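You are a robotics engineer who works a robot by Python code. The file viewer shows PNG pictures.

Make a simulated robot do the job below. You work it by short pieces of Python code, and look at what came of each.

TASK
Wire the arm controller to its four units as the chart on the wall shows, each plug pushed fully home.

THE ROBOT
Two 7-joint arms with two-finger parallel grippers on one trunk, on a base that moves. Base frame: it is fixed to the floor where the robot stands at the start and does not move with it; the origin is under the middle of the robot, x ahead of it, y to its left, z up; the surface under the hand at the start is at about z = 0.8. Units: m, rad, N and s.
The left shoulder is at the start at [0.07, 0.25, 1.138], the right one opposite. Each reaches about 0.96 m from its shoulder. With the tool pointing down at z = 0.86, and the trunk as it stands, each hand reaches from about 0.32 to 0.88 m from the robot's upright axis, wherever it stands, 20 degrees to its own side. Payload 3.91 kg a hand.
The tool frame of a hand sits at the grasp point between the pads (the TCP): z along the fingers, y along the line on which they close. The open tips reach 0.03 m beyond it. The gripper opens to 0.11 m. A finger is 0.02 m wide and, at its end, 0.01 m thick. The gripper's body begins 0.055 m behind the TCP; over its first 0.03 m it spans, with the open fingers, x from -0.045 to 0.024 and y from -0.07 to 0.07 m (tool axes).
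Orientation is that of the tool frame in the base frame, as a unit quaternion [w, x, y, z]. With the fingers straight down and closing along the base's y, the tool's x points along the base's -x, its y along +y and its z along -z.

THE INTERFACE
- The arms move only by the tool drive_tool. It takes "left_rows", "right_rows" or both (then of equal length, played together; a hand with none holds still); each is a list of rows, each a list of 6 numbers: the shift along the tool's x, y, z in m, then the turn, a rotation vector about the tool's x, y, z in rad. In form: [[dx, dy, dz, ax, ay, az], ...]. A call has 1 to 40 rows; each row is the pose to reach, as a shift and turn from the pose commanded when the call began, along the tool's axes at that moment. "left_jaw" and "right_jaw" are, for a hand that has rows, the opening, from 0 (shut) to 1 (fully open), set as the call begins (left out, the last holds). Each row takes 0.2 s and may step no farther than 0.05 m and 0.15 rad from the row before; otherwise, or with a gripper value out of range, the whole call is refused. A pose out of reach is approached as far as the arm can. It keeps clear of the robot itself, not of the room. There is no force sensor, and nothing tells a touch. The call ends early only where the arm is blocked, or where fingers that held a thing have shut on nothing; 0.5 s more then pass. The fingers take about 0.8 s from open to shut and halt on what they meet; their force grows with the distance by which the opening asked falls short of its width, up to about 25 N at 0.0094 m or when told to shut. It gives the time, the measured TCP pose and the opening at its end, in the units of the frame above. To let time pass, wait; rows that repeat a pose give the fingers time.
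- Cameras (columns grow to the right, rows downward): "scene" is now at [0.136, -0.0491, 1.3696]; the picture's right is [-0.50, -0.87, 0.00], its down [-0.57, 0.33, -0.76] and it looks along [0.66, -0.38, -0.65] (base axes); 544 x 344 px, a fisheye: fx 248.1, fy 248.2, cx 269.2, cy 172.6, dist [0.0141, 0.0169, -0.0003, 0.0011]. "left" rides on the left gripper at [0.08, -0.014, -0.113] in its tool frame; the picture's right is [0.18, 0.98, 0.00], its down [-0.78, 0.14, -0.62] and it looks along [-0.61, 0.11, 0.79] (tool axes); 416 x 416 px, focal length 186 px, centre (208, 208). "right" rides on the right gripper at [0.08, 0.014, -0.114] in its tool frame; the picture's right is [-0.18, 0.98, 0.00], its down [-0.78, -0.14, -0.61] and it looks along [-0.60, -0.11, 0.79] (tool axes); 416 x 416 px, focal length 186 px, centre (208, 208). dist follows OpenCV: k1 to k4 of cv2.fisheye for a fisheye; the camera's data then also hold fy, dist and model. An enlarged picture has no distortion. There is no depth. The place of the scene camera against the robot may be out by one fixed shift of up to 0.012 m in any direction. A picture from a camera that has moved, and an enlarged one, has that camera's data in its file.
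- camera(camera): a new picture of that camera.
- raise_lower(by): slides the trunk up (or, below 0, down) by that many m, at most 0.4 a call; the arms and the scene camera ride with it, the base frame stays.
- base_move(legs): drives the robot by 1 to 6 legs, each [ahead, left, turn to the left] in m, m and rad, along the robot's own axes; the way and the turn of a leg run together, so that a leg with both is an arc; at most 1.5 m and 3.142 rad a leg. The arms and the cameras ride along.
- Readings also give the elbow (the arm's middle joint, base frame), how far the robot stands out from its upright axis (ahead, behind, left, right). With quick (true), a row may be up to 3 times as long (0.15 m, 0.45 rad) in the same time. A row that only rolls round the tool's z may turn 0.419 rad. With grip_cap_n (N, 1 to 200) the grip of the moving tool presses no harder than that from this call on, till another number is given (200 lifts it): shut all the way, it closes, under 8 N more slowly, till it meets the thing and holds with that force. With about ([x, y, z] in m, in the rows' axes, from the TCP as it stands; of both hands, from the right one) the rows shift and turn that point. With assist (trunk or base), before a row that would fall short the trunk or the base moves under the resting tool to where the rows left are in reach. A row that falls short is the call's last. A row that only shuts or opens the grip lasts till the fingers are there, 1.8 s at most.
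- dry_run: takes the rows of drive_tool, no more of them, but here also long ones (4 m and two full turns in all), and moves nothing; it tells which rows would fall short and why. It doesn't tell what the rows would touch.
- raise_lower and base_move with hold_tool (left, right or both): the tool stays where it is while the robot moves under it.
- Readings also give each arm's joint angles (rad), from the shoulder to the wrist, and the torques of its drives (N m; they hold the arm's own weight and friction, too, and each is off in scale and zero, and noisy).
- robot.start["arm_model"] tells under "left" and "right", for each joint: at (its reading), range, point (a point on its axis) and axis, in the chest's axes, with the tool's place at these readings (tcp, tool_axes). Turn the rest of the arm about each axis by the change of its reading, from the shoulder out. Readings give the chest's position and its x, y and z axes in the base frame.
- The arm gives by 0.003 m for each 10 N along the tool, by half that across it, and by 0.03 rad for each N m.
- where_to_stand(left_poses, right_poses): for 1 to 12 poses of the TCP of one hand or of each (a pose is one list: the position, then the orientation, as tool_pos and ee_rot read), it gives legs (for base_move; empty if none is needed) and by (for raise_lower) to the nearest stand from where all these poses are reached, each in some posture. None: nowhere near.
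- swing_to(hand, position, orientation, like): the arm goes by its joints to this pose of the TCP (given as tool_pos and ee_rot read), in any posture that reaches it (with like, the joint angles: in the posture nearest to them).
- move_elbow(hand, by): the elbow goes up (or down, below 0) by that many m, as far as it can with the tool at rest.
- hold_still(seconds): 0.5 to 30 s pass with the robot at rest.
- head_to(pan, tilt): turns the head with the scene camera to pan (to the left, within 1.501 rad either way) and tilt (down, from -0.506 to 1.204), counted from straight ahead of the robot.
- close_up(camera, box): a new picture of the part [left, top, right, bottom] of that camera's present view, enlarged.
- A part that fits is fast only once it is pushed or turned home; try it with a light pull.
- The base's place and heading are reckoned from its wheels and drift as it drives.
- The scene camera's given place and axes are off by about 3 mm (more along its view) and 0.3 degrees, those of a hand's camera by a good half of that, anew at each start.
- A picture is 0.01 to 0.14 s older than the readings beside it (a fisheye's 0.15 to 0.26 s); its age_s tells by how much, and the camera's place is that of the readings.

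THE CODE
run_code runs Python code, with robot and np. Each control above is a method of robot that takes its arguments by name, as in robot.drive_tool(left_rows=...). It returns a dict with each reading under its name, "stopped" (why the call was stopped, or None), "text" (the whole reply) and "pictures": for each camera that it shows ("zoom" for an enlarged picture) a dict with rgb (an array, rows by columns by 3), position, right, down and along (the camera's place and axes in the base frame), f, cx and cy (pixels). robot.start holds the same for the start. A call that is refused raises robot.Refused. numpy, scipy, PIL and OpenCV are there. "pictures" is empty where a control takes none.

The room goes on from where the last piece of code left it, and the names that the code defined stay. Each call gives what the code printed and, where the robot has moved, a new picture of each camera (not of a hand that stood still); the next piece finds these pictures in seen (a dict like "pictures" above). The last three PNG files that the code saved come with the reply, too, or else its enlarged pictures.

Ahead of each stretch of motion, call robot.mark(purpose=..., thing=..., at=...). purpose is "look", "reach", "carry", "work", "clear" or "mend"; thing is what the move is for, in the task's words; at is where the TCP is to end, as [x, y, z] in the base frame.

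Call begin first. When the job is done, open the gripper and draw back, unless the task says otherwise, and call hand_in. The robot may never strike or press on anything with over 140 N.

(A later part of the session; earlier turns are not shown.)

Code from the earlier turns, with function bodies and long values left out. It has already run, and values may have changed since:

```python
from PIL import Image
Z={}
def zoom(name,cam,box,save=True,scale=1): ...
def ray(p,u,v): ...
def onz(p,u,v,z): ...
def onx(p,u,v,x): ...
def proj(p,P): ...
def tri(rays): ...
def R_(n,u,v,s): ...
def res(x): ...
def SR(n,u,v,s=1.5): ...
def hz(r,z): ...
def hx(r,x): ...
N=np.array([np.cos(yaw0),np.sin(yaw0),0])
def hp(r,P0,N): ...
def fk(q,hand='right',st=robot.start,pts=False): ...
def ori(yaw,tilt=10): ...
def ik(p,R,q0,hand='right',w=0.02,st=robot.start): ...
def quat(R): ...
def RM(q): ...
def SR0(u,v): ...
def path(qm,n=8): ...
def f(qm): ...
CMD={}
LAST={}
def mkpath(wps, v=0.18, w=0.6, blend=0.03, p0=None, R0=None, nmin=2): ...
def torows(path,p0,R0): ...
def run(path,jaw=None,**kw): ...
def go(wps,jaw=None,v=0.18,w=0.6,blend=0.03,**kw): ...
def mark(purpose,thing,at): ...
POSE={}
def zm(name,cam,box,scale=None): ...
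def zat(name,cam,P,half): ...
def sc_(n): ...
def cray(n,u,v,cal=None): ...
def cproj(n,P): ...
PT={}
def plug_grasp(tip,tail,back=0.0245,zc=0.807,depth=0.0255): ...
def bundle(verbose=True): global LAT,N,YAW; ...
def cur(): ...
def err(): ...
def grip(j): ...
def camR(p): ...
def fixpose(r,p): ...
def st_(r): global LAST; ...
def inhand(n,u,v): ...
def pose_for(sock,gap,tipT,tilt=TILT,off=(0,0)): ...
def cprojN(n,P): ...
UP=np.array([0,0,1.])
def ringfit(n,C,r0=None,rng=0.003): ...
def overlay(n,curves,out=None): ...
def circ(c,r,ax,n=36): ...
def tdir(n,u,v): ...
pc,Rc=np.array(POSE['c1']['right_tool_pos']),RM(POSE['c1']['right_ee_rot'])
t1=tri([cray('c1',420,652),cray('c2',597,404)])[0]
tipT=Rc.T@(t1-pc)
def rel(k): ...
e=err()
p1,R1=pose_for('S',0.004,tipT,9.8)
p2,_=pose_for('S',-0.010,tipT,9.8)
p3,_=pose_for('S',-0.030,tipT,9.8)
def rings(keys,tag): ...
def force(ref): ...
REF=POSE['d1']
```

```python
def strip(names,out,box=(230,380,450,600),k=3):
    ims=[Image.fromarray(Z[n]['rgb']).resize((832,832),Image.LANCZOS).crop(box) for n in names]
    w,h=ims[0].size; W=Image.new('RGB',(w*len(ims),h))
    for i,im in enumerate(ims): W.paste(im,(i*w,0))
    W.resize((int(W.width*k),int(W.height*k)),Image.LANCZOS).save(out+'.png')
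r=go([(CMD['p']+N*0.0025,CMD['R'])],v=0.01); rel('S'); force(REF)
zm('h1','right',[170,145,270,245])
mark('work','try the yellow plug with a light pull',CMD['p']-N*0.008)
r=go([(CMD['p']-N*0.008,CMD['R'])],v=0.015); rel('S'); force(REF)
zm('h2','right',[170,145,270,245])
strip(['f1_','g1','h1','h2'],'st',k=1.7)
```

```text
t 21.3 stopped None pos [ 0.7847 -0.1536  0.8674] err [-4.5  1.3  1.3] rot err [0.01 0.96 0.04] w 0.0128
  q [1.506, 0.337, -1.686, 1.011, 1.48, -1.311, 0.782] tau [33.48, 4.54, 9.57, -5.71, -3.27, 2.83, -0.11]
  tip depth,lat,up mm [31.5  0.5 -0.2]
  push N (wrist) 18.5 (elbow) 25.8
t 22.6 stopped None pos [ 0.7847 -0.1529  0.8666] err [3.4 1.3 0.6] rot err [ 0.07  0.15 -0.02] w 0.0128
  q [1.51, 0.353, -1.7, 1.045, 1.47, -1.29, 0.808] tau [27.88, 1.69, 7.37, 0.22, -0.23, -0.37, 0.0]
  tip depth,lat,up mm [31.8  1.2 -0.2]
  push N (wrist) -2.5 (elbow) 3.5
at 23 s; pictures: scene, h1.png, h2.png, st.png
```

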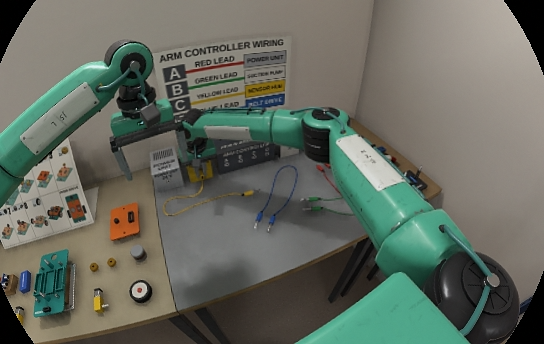

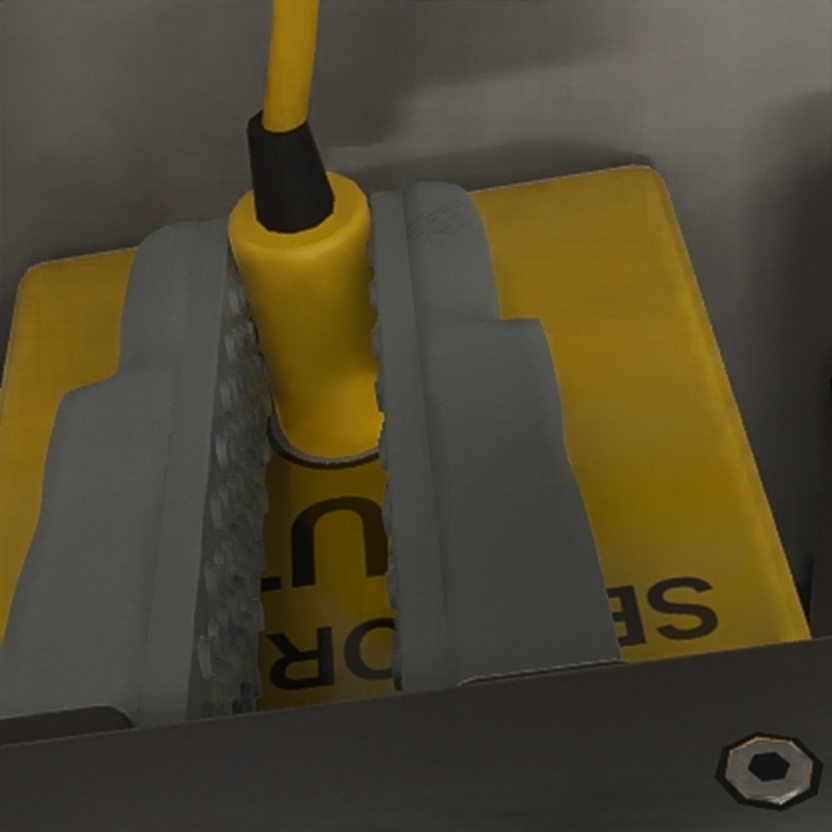

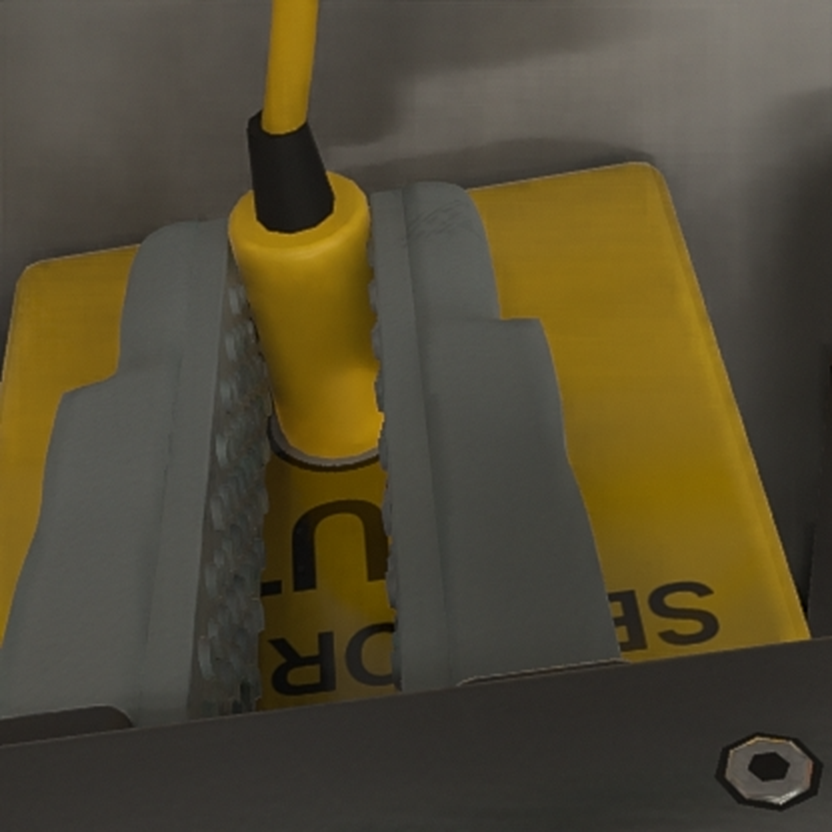

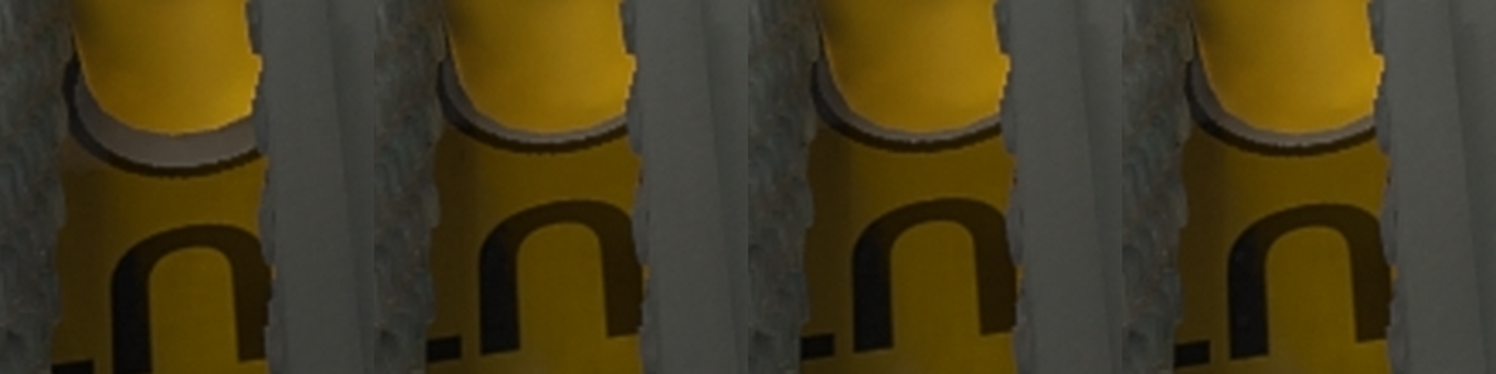

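```python
ZP=0.8083
def plugcurves(tip,tail,pin=0.030):
    ax=(tip-tail)/np.linalg.norm(tip-tail)
    return [([tip,tail],(255,0,255)),(circ(tail+ax*0.010,0.007,ax),(255,0,255)),(circ(tail+ax*0.038,0.007,ax),(255,0,255)),(circ(tail,0.003,ax,16),(255,0,255)),(circ(tail+ax*(0.035+pin),0.003,ax,16),(255,0,255))]
c=(PT['yelN_tip']+PT['yelN_tail'])/2
zat('i1','left',c,35); zat('i2','scene',c,30)
for n in ['i1','i2']: overlay(n,plugcurves(PT['yelN_tip'],PT['yelN_tail']))
```

```text
at 23 s; pictures: i1.png, i2.png
```

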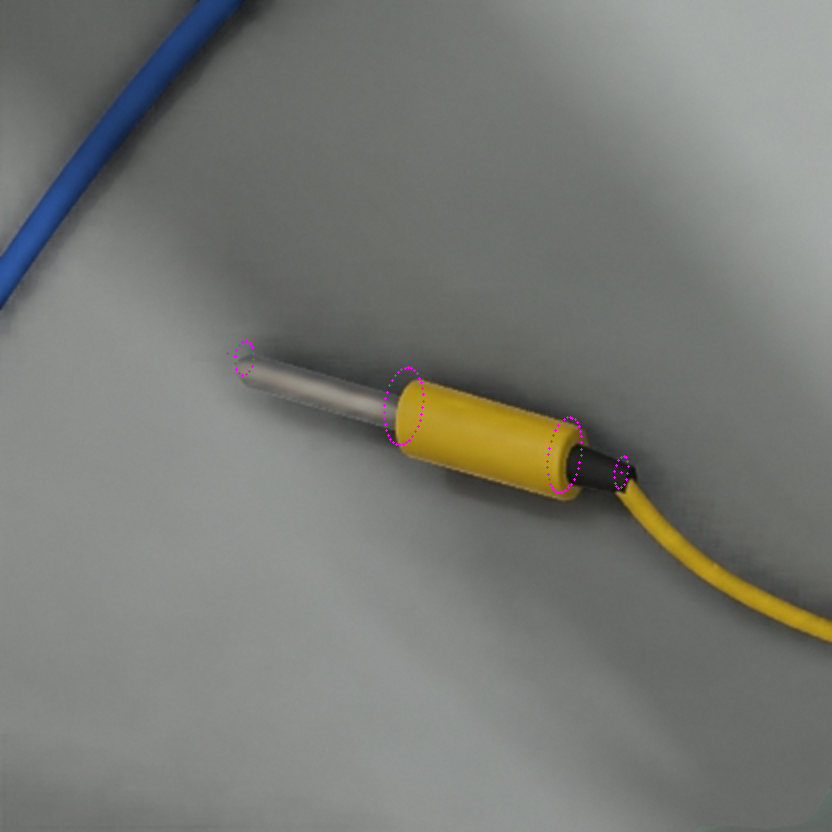

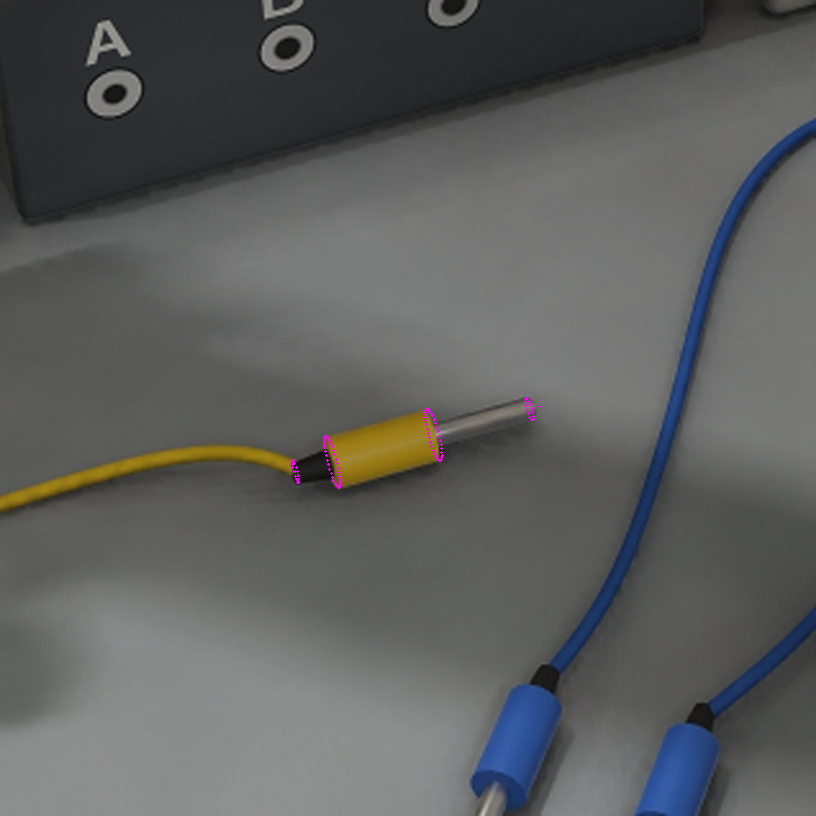

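```python
ZC=0.8079
def release(thing,up=0.03,back=0.008):
    p1=CMD['p']+UP*up-N*back; mark('clear',thing,p1)
    path=[(CMD['p'],CMD['R'])]*2+mkpath([(p1,CMD['R'])],v=0.12)
    return path
tipN=(hz(cray('i1',236,365),ZP)+hz(cray('i2',535,406),ZP))/2; tailN=(hz(cray('i1',630,480),ZP)+hz(cray('i2',295,472),ZP))/2
pg,Rg,yw=plug_grasp(tipN,tailN,back=0.0225,zc=ZC); print(tipN,tailN,pg,yw)
mark('clear','yellow plug in the sensor hub',CMD['p']+UP*0.03-N*0.008)
r=grip(0.034)
mark('reach','yellow lead, second plug',pg)
r=go([(CMD['p']+UP*0.04-N*0.012,CMD['R']),(pg+UP*0.05,Rg),(pg,Rg)],v=0.14,w=0.65,blend=0.02)
zm('j1','right',[160,130,270,240]); zat('j2','scene',PT['S']-N*0.02,30)
print(inhand('j1',329,228))
```

```text
[ 0.6543 -0.3121  0.8083] [ 0.6633 -0.2451  0.8083] [ 0.6609 -0.263   0.833 ] -97.68014973401935
t 23.5 stopped None pos [ 0.782  -0.154   0.8655] err [ 0.7  0.1 -0.5] rot err [ 0.03  0.09 -0.09] w 0.0337
  q [1.51, 0.354, -1.7, 1.047, 1.47, -1.29, 0.808] tau [27.45, -0.56, 9.05, 0.34, -0.07, 0.15, -0.12]
t 27.5 stopped None pos [ 0.6609 -0.2627  0.8335] err [-0.1  0.3  0.5] rot err [ 0.18 -0.05 -0.16] w 0.0337
  q [1.517, 0.653, -1.78, 1.461, 1.45, -1.464, 2.538] tau [24.14, 0.44, 9.63, 0.92, -0.21, 0.04, -0.13]
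[ 0.0211 -0.      0.0231]
at 27 s; pictures: scene, right, j1.png, j2.png
```

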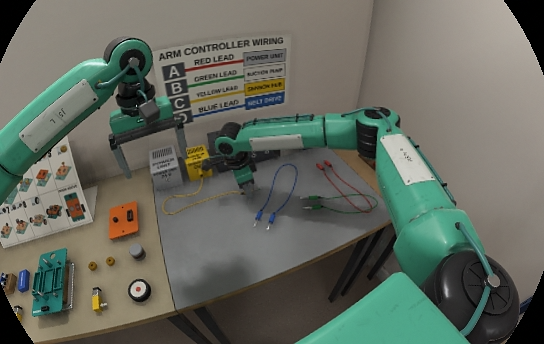

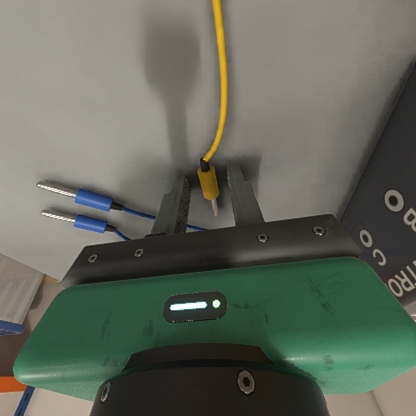

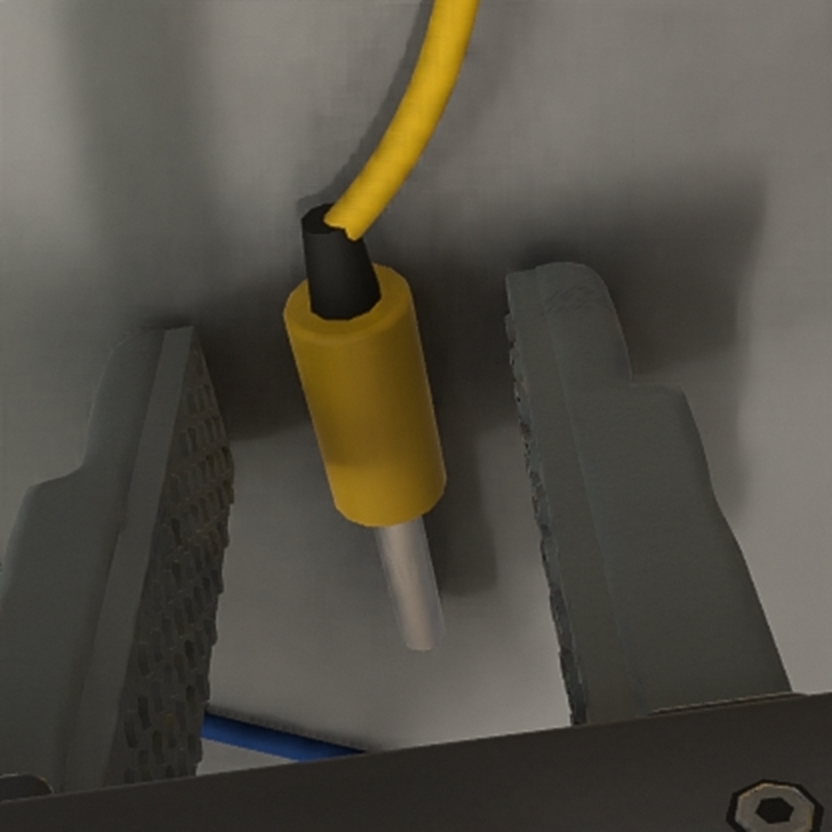

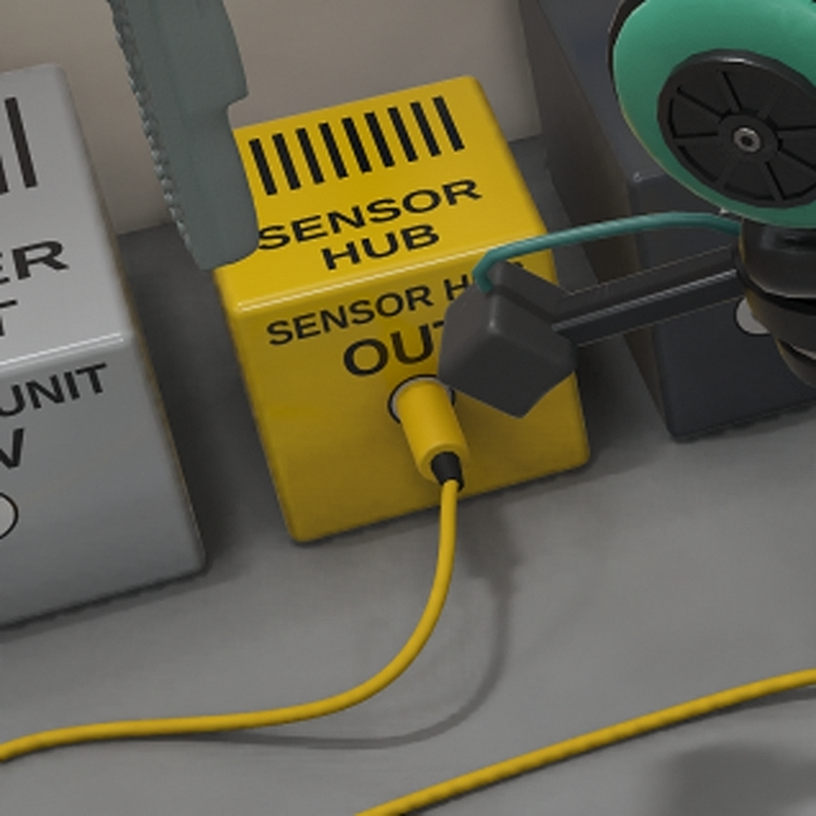

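```python
def vispose(obs):
    # shift of the read hand pose that makes the seen rings fit the known sockets
    A=np.eye(3)*(0.0002/0.001)**2;b=np.zeros(3)
    for k,n,u,v in obs:
        o,d=cray(n,u,v); M=np.eye(3)-np.outer(d,d); A+=M; b+=M@(PT[k]-o)
    n=obs[0][1]
    return np.array(POSE[n]['right_tool_pos'])+np.linalg.solve(A,b),RM(POSE[n]['right_ee_rot'])
BAS=np.array([N,LAT,UP])
for tag,ks in [('d','PSAB'),('e','PSAB'),('f','PA'),('g','PA')]:
    obs=[(k,tag+'_'+k,*ringfit(tag+'_'+k,PT[k],r0=0.008)[0]) for k in ks]
    p,R=vispose(obs); print(tag,(BAS@(p+R@tipT-PT['S'])*1000).round(1))
r=grip(0)
tipT2=tipT+np.array([0.0006,0,-0.0001])
pp,Rp=pose_for('C',0.012,tipT2,9.8)
mark('carry','yellow lead to socket C',pp)
r=go([(CMD['p']+[0,0,0.04],CMD['R']),(pp-N*0.02+[0,0,0.008],Rp),(pp,Rp)],v=0.14,w=0.65,blend=0.02)
REF=LAST
o=rings('ABDU','k'); p,R=vispose(list(o.values())); print('vis',(BAS@(p+R@tipT2-PT['C'])*1000).round(1))
o=rings('C','k')
zm('k1','right',[170,145,270,245]); zat('k2','scene',PT['C']-N*0.02,30)
```

```text
d [-11.7  -0.3  -0. ]
e [10.   0.1 -0. ]
f [28.1  0.1 -0.1]
g [30.3  0.2 -0.1]
t 28.6 stopped None pos [ 0.6595 -0.2637  0.8345] err [-1.4 -0.7  1.5] rot err [ 0.12 -0.01 -0.17] w 0.0124
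  q [1.517, 0.653, -1.778, 1.461, 1.45, -1.464, 2.539] tau [24.96, -0.16, 9.76, 0.8, -0.18, -0.13, -0.09]
t 32.4 stopped None pos [ 0.7254 -0.3489  0.867 ] err [1.  1.5 0.2] rot err [ 0.03  0.23 -0.16] w 0.0124
  q [1.541, 0.785, -1.731, 1.335, 1.485, -1.253, 0.665] tau [24.45, 0.69, 9.77, 0.94, -0.26, 0.26, -0.04]
  ring A [ 0.01 -0.28] 127.4
  ring B [ 0.3  -0.24] 122.6
  ring D [ 0.64 -0.26] 35.8
  ring U [ 1.25 -0.01] 84.9
vis [-11.8   1.1   0.7]
  ring C [ 0.53 -0.17] 48.3
at 32 s; pictures: scene, right, k_C.png, k1.png, k2.png
```

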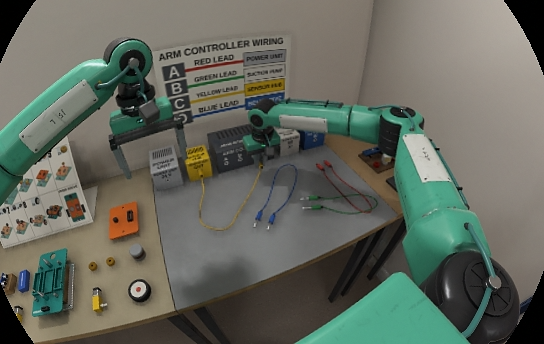

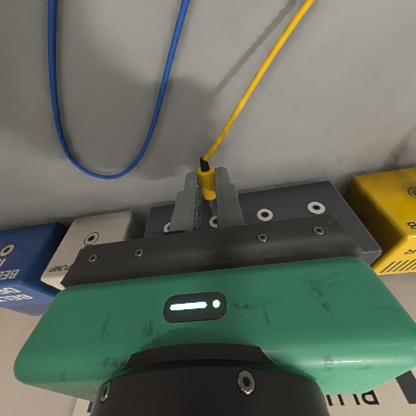

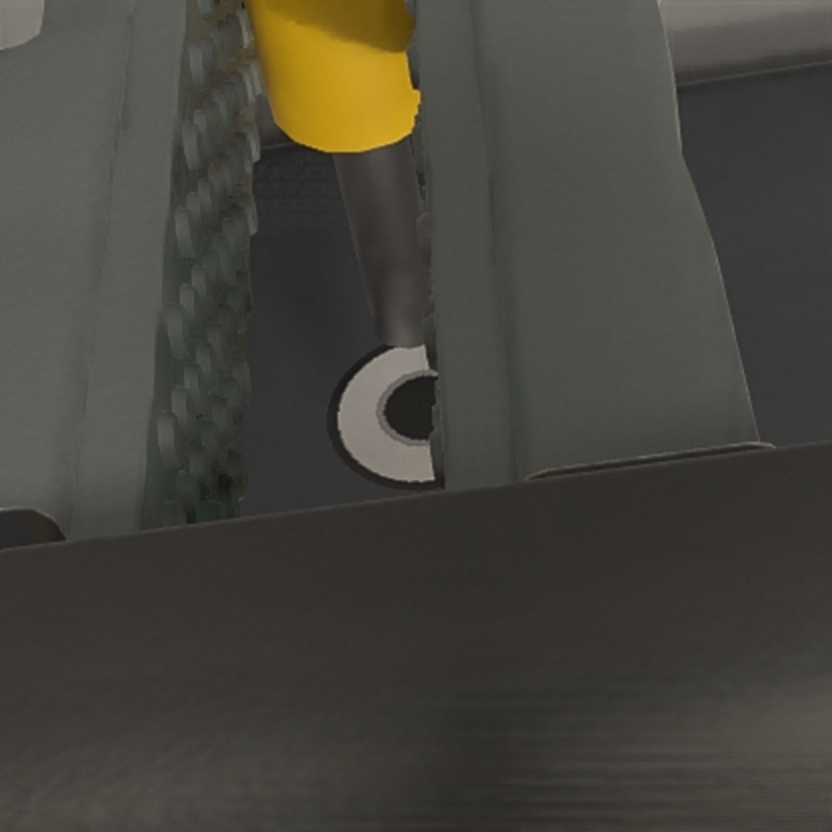

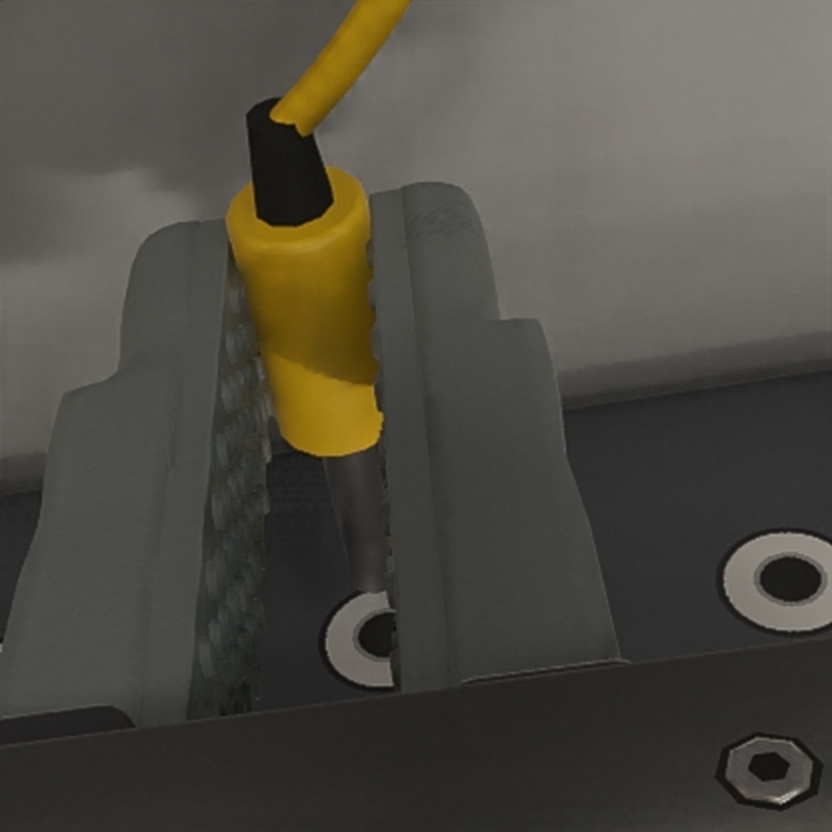

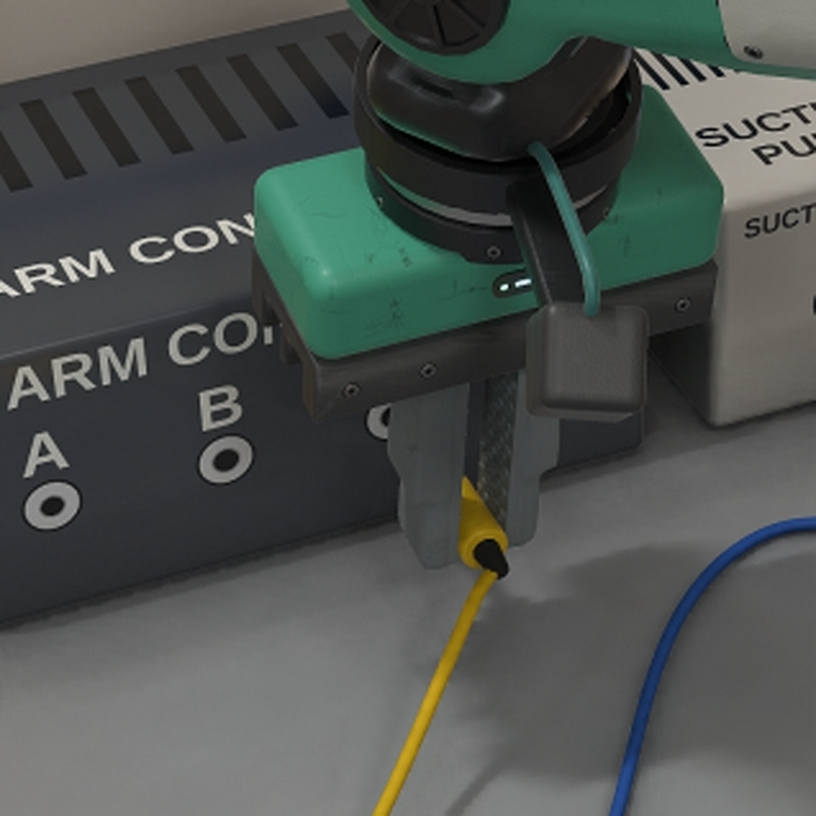

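```python
def insert(thing,x,tag,pin=0.030,over=0.006):
    # x: tip offset (depth, lat, up) in m as seen
    base=CMD['p']-BAS.T@x; R=CMD['R']
    mark('work','push '+thing,base+N*pin)
    go([(base-N*0.004,R),(base+N*min(0.006,pin*0.5),R)],v=0.03,blend=0.002)
    if force(REF)>(4 if pin>0.02 else 9): print('RESISTS'); zm(tag+'1','right',[170,145,270,245]); return False
    go([(base+N*(pin+over),R)],v=0.025); F=force(REF)
    zm(tag+'1','right',[170,145,270,245])
    if F<12: print('LOW FORCE'); return False
    mark('work','light pull on '+thing,base+N*pin)
    go([(CMD['p']-N*(F+2.0)/2600,R)],v=0.015); force(REF)
    zm(tag+'2','right',[170,145,270,245])
    strip(['h1',tag+'1',tag+'2'],'st',k=1.7); return True
x=BAS@(p+R@tipT2-PT['C'])
insert('the yellow plug in socket C',x,'m')
```

```text
t 33.8 stopped None pos [ 0.7442 -0.3511  0.8663] err [2.2 1.9 0.3] rot err [ 0.1   0.26 -0.13] w 0.0124
  q [1.538, 0.742, -1.738, 1.244, 1.511, -1.241, 0.611] tau [26.58, 1.84, 9.47, -0.16, -0.67, 0.22, -0.04]
  push N (wrist) 0.9 (elbow) 5.0
t 35.6 stopped None pos [ 0.7679 -0.3537  0.8658] err [-4.   1.8 -0.2] rot err [0.04 1.16 0.01] w 0.0124
  q [1.52, 0.67, -1.716, 1.096, 1.539, -1.262, 0.527] tau [31.35, 1.11, 11.59, -3.97, -2.07, 2.6, 0.01]
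  push N (wrist) 13.9 (elbow) 25.5
t 36.7 stopped None pos [ 0.7674 -0.3547  0.8651] err [ 1.5  0.3 -1. ] rot err [ 0.07  0.35 -0.15] w 0.0124
  q [1.522, 0.682, -1.716, 1.122, 1.525, -1.25, 0.546] tau [26.92, 1.51, 9.14, -0.31, -0.47, 0.25, -0.08]
  push N (wrist) 0.5 (elbow) 6.3
at 37 s; pictures: scene, right, m1.png, m2.png, st.png
```

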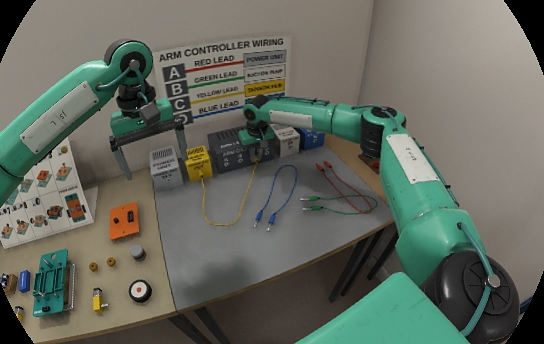

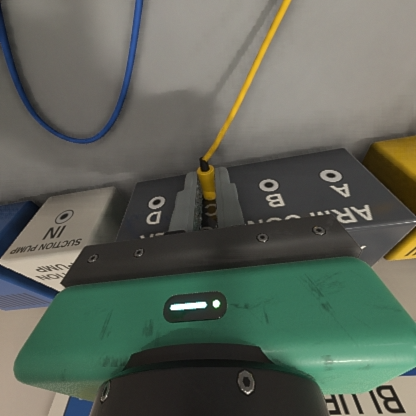

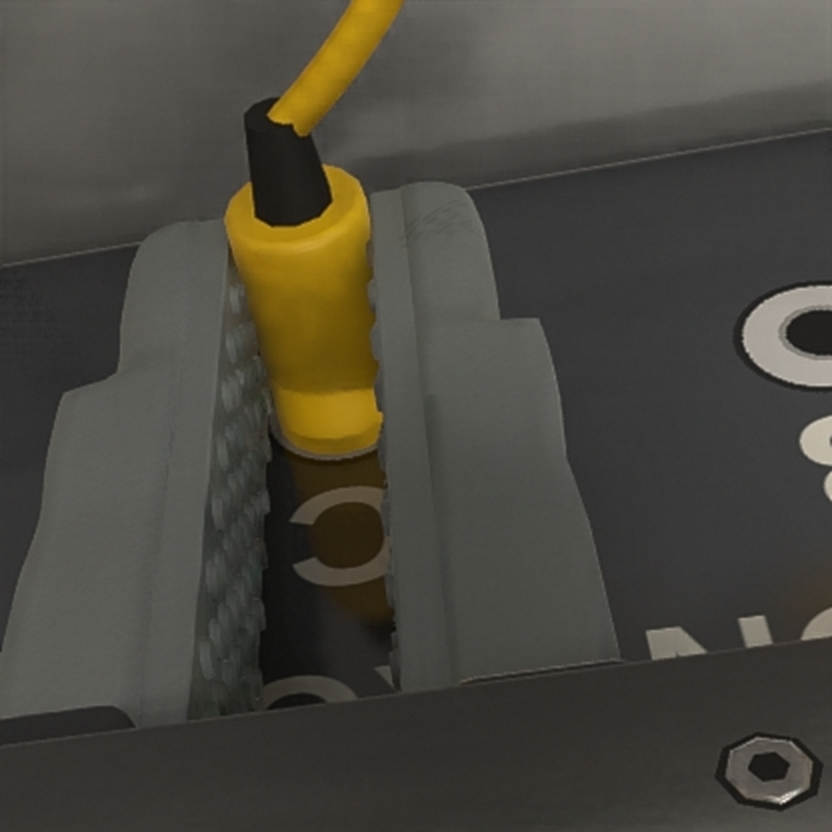

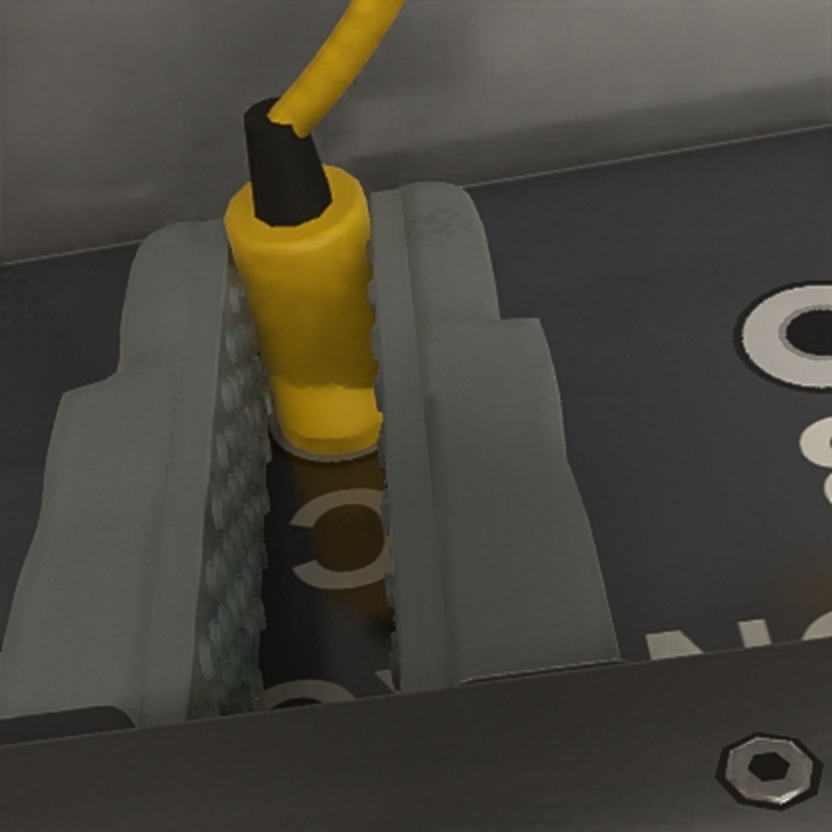

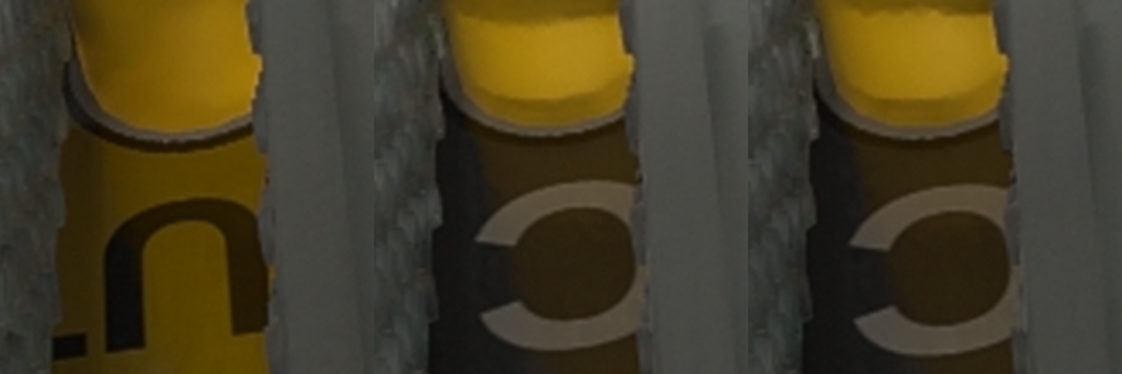

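```python
r=go([(CMD['p']-N*0.0012,CMD['R'])],v=0.015); force(REF)
zm('m3','right',[170,145,270,245]); 
o=rings('ABDU','m'); p,R=vispose(list(o.values())); print('vis',(BAS@(p+R@tipT2-PT['C'])*1000).round(1)); EXTRA=list(o.values())
zat('n1','scene',np.array([0.52,-0.43,ZP]),30)
overlay('n1',plugcurves(PT['grnF_tip'],hz(cray('p2',367,587),ZP)))
strip(['m1','m2','m3'],'st',k=1.7)
print(hz(cray('p2',367,587),ZP),hz(cray('r2',41,306),ZP),hz(cray('r1',592,420),ZP))
```

```text
t 37.3 stopped None pos [ 0.767  -0.3534  0.8654] err [ 2.4  1.5 -0.6] rot err [0.06 0.14 0.03] w 0.0124
  q [1.522, 0.688, -1.716, 1.129, 1.522, -1.246, 0.55] tau [25.91, 2.88, 9.08, -0.28, -0.32, -0.36, -0.1]
  push N (wrist) -2.4 (elbow) 6.2
  ring A [ 1.02 -1.28] 116.7
  ring B [ 0.8  -1.06] 125.2
  ring D [ 0.52 -0.73] 123.9
  ring U [ 0.69 -0.29] 75.2
vis [31.   0.  -0.9]
[ 0.5238 -0.461   0.8083] [ 0.5246 -0.4619  0.8083] [ 0.5249 -0.462   0.8083]
at 37 s; pictures: scene, m_U.png, n1.png, st.png
```

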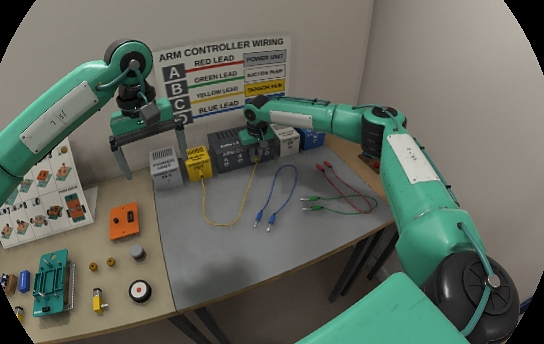

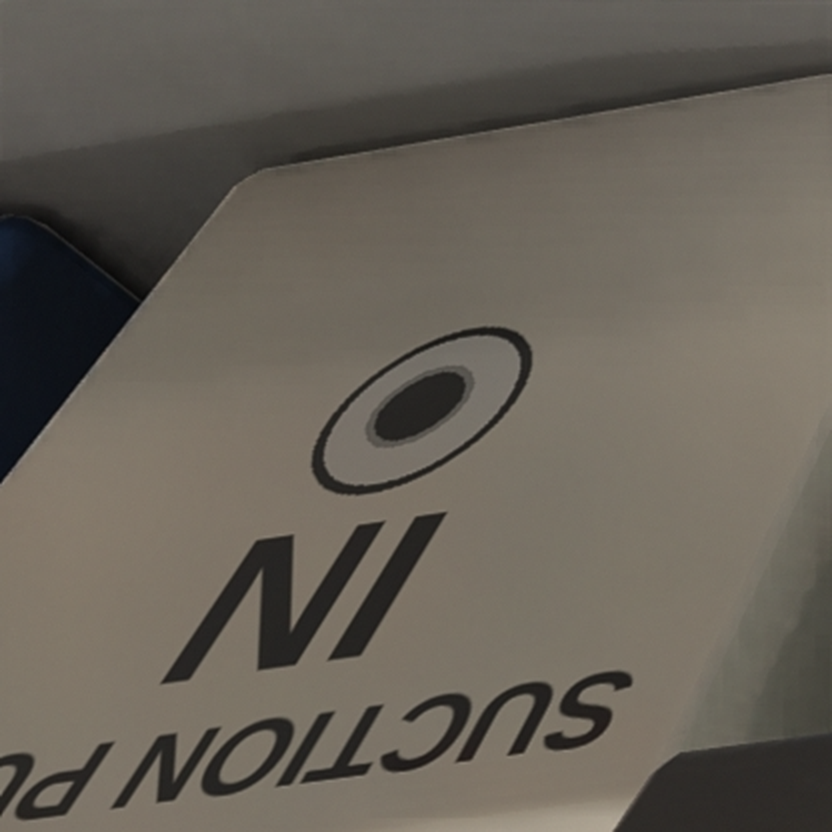

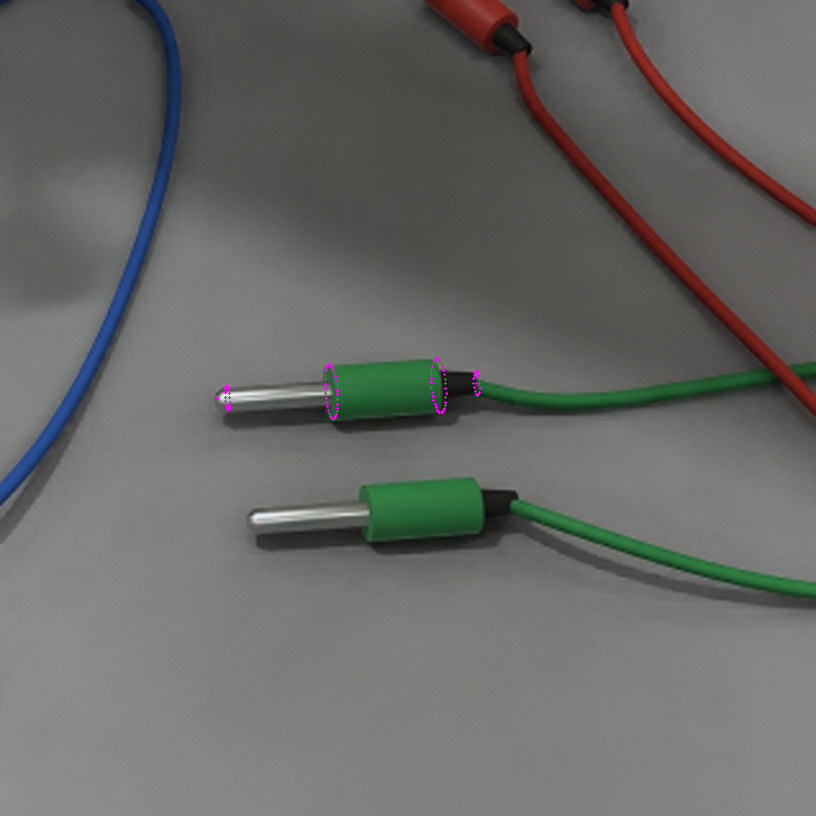

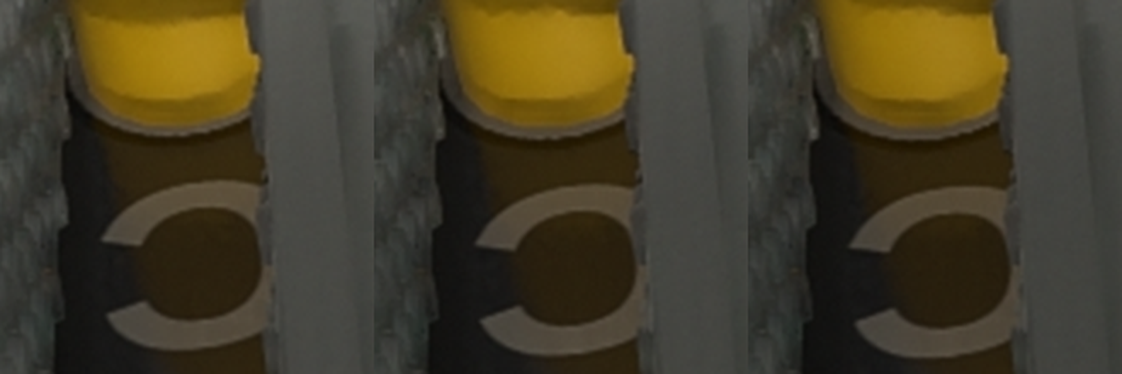

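```python
def insert(thing,x,tag,pin=0.030,over=0.0065):
    base=CMD['p']-BAS.T@x; R=CMD['R']
    mark('work','push '+thing,base+N*pin)
    go([(base-N*0.004,R),(base+N*min(0.006,pin*0.5),R)],v=0.03,blend=0.002)
    if force(REF)>(4 if pin>0.02 else 9): print('RESISTS'); zm(tag+'1','right',[170,145,270,245]); return False
    go([(base+N*(pin+over),R)],v=0.025); F=force(REF)
    zm(tag+'1','right',[170,145,270,245])
    if F<12: print('LOW FORCE'); return False
    mark('work','light pull on '+thing,base+N*pin)
    go([(CMD['p']-N*min(0.0082,(F+2.5)/2250),R)],v=0.015); force(REF)
    zm(tag+'2','right',[170,145,270,245])
    strip(['h1',tag+'1',tag+'2'],'st',k=1.7); return True
pg,Rg,yw=plug_grasp(PT['grnF_tip'],[0.5243,-0.4614,ZP],back=0.022,zc=ZC); print(pg,yw)
mark('clear','yellow plug in socket C',CMD['p']+UP*0.04-N*0.012)
r=grip(0.034)
mark('reach','green lead, first plug',pg)
r=go([(CMD['p']+UP*0.04-N*0.012,CMD['R']),(pg+UP*0.05,Rg),(pg,Rg)],v=0.16,w=0.65,blend=0.02)
zm('o1','right',[160,130,270,240])
```

```text
[ 0.5316 -0.4454  0.833 ] 65.62158862989673
t 38.1 stopped None pos [ 0.7659 -0.355   0.8664] err [ 1.3 -0.1  0.3] rot err [ 0.18  0.22 -0.1 ] w 0.0334
  q [1.522, 0.689, -1.716, 1.131, 1.524, -1.248, 0.548] tau [25.6, 0.41, 8.8, 0.17, -0.22, 0.15, -0.07]
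t 41.6 stopped None pos [ 0.5326 -0.4443  0.834 ] err [1.  1.1 1. ] rot err [ 0.16 -0.01 -0.13] w 0.0334
  q [1.464, 1.306, -1.745, 1.801, 1.588, -1.164, -0.67] tau [15.08, 1.36, 10.09, 1.97, -0.05, 0.15, -0.04]
at 42 s; pictures: scene, right, o1.png
```

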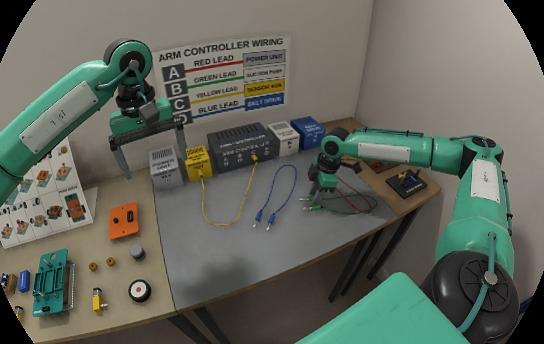

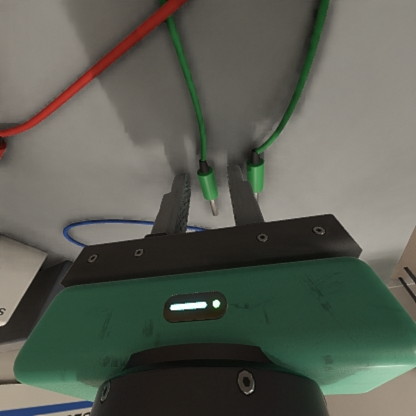

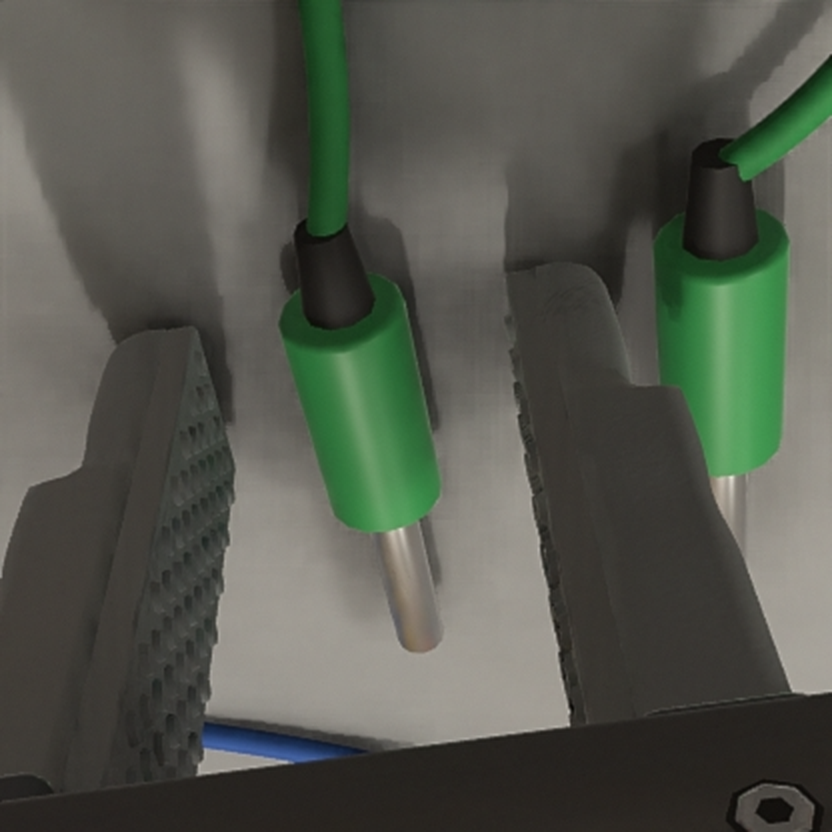

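```python
r=grip(0)
tipT3=tipT.copy()
pp,Rp=pose_for('U',0.012,tipT3,9.8,off=(-0.001,-0.0003))
mark('carry','green lead to the suction pump',pp)
r=go([(CMD['p']+[0.003,0,0.035],CMD['R']),(pp-N*0.03+[0,0,0.003],Rp),(pp,Rp)],v=0.12,w=0.65,blend=0.02)
REF=LAST
o=rings('UDE','o'); p,R=vispose(list(o.values())); x=BAS@(p+R@tipT3-PT['U']); print('vis',(x*1000).round(1))
zm('o2','right',[170,145,270,245]); zm('o3','scene',[240,115,390,240])
```

```text
t 42.4 stopped None pos [ 0.5306 -0.4442  0.8343] err [-1.   1.2  1.3] rot err [ 0.2   0.12 -0.16] w 0.0126
  q [1.464, 1.307, -1.745, 1.803, 1.59, -1.168, -0.668] tau [14.36, 1.44, 9.71, 1.41, 0.01, 0.23, -0.07]
t 45.9 stopped None pos [ 0.7123 -0.5007  0.8668] err [ 1.4 -1.   0.4] rot err [ 0.08 -0.05 -0.21] w 0.0126
  q [1.536, 0.955, -1.735, 1.203, 1.56, -1.216, 0.349] tau [21.93, -0.07, 10.13, 0.26, -0.1, 0.22, -0.06]
  ring U [-0.23 -1.2 ] 30.9
  ring D [-0.2  -1.48] 128.6
  ring E [-0.09 -1.1 ] 88.8
vis [-10.5  -1.9   1.4]
at 46 s; pictures: scene, right, o_E.png, o2.png, o3.png
```

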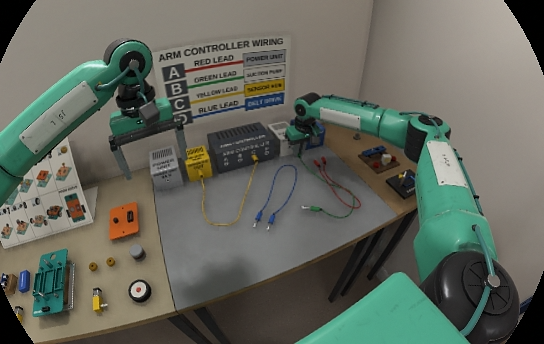

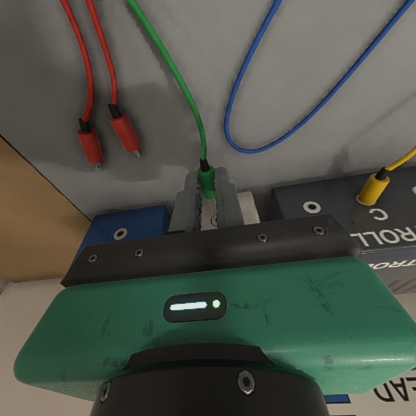

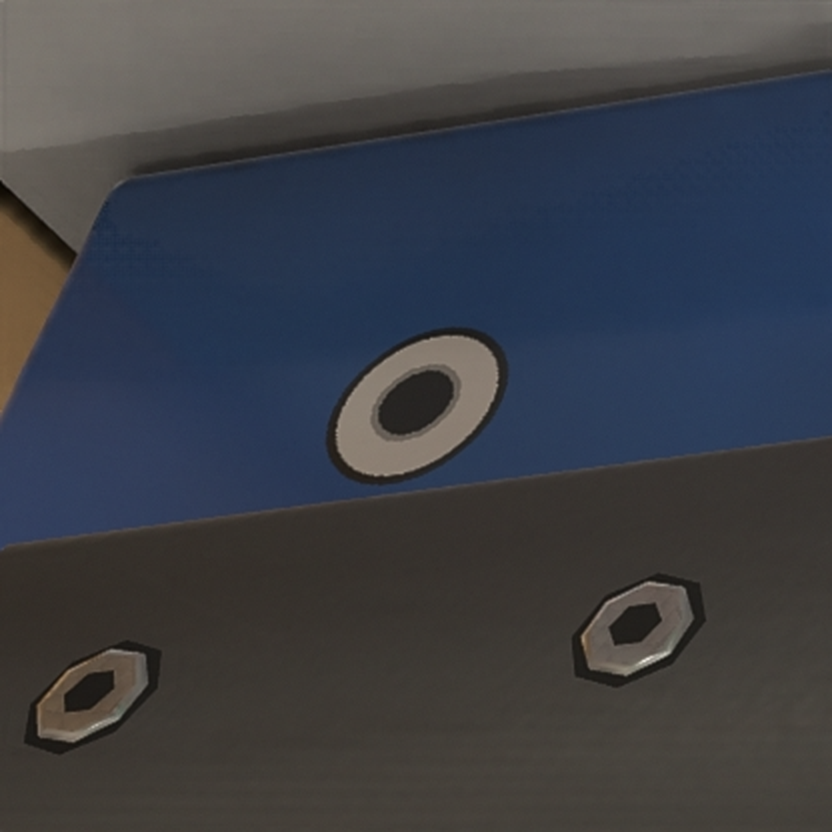

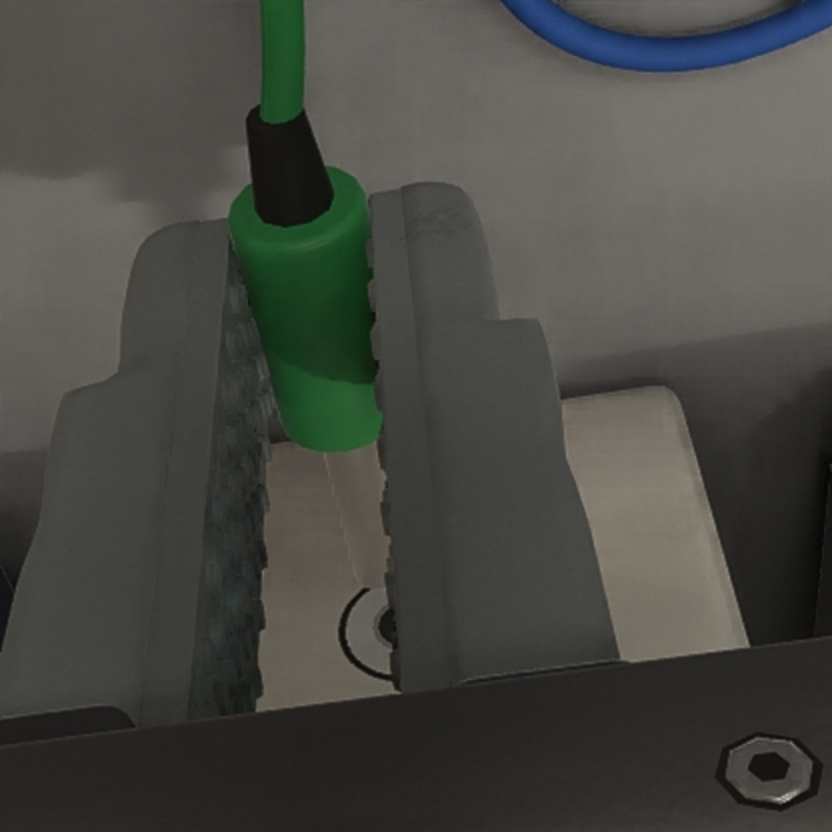

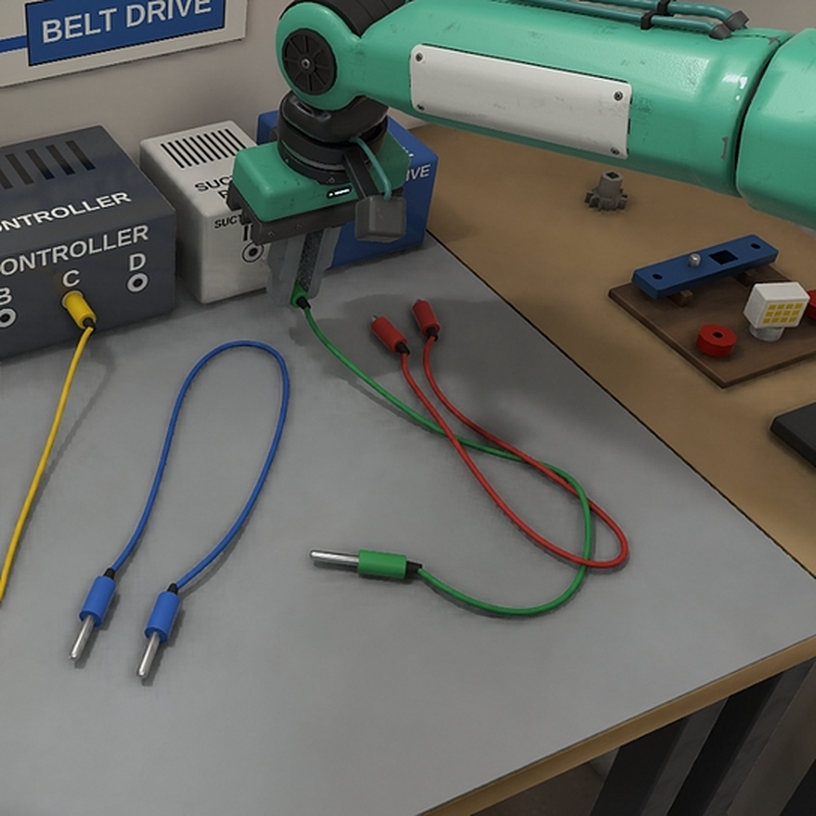

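```python
tipT3=tipT+R.T@(-N*0.0005-UP*0.0007)
x=BAS@(p+R@tipT3-PT['U']); print(x)
insert('the green plug in the suction pump',x,'q')
o=rings('DE','q'); p,R=vispose(list(o.values())); print('vis',(BAS@(p+R@tipT3-PT['U'])*1000).round(1))
zat('q3','scene',np.array([0.505,-0.42,ZP]),30)
zm('q4','right',[170,145,270,245]);strip(['h1','q1','q4'],'st',k=1.7)
```

```text
[-0.011  -0.0019  0.0007]
t 47.3 stopped None pos [ 0.7273 -0.5     0.8661] err [-0.7 -0.8  0.5] rot err [ 0.15 -0.11 -0.32] w 0.0126
  q [1.525, 0.911, -1.723, 1.131, 1.569, -1.218, 0.321] tau [22.12, -1.02, 8.65, 0.51, -0.06, 0.53, -0.12]
  push N (wrist) 1.3 (elbow) -2.1
t 49.2 stopped None pos [ 0.7547 -0.5015  0.868 ] err [-3.7  0.3  2.3] rot err [ 0.07  0.58 -0.16] w 0.0126
  q [1.508, 0.82, -1.698, 0.963, 1.595, -1.244, 0.237] tau [26.03, -3.48, 10.39, -0.37, -0.53, 3.28, -0.13]
  push N (wrist) 14.5 (elbow) 7.1
t 50.5 stopped None pos [ 0.7537 -0.5016  0.867 ] err [ 2.9 -0.4  1.3] rot err [-0.18 -0.3  -0.33] w 0.0126
  q [1.51, 0.843, -1.698, 1.005, 1.58, -1.23, 0.265] tau [23.04, -1.19, 8.13, 2.53, 0.8, -0.47, -0.15]
  push N (wrist) -4.2 (elbow) -24.1
  ring D [-0.05  0.14] 127.8
  ring E [1.04 0.91] 85.6
vis [30.   0.1 -0.2]
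at 50 s; pictures: scene, right, q3.png, q4.png, st.png
```

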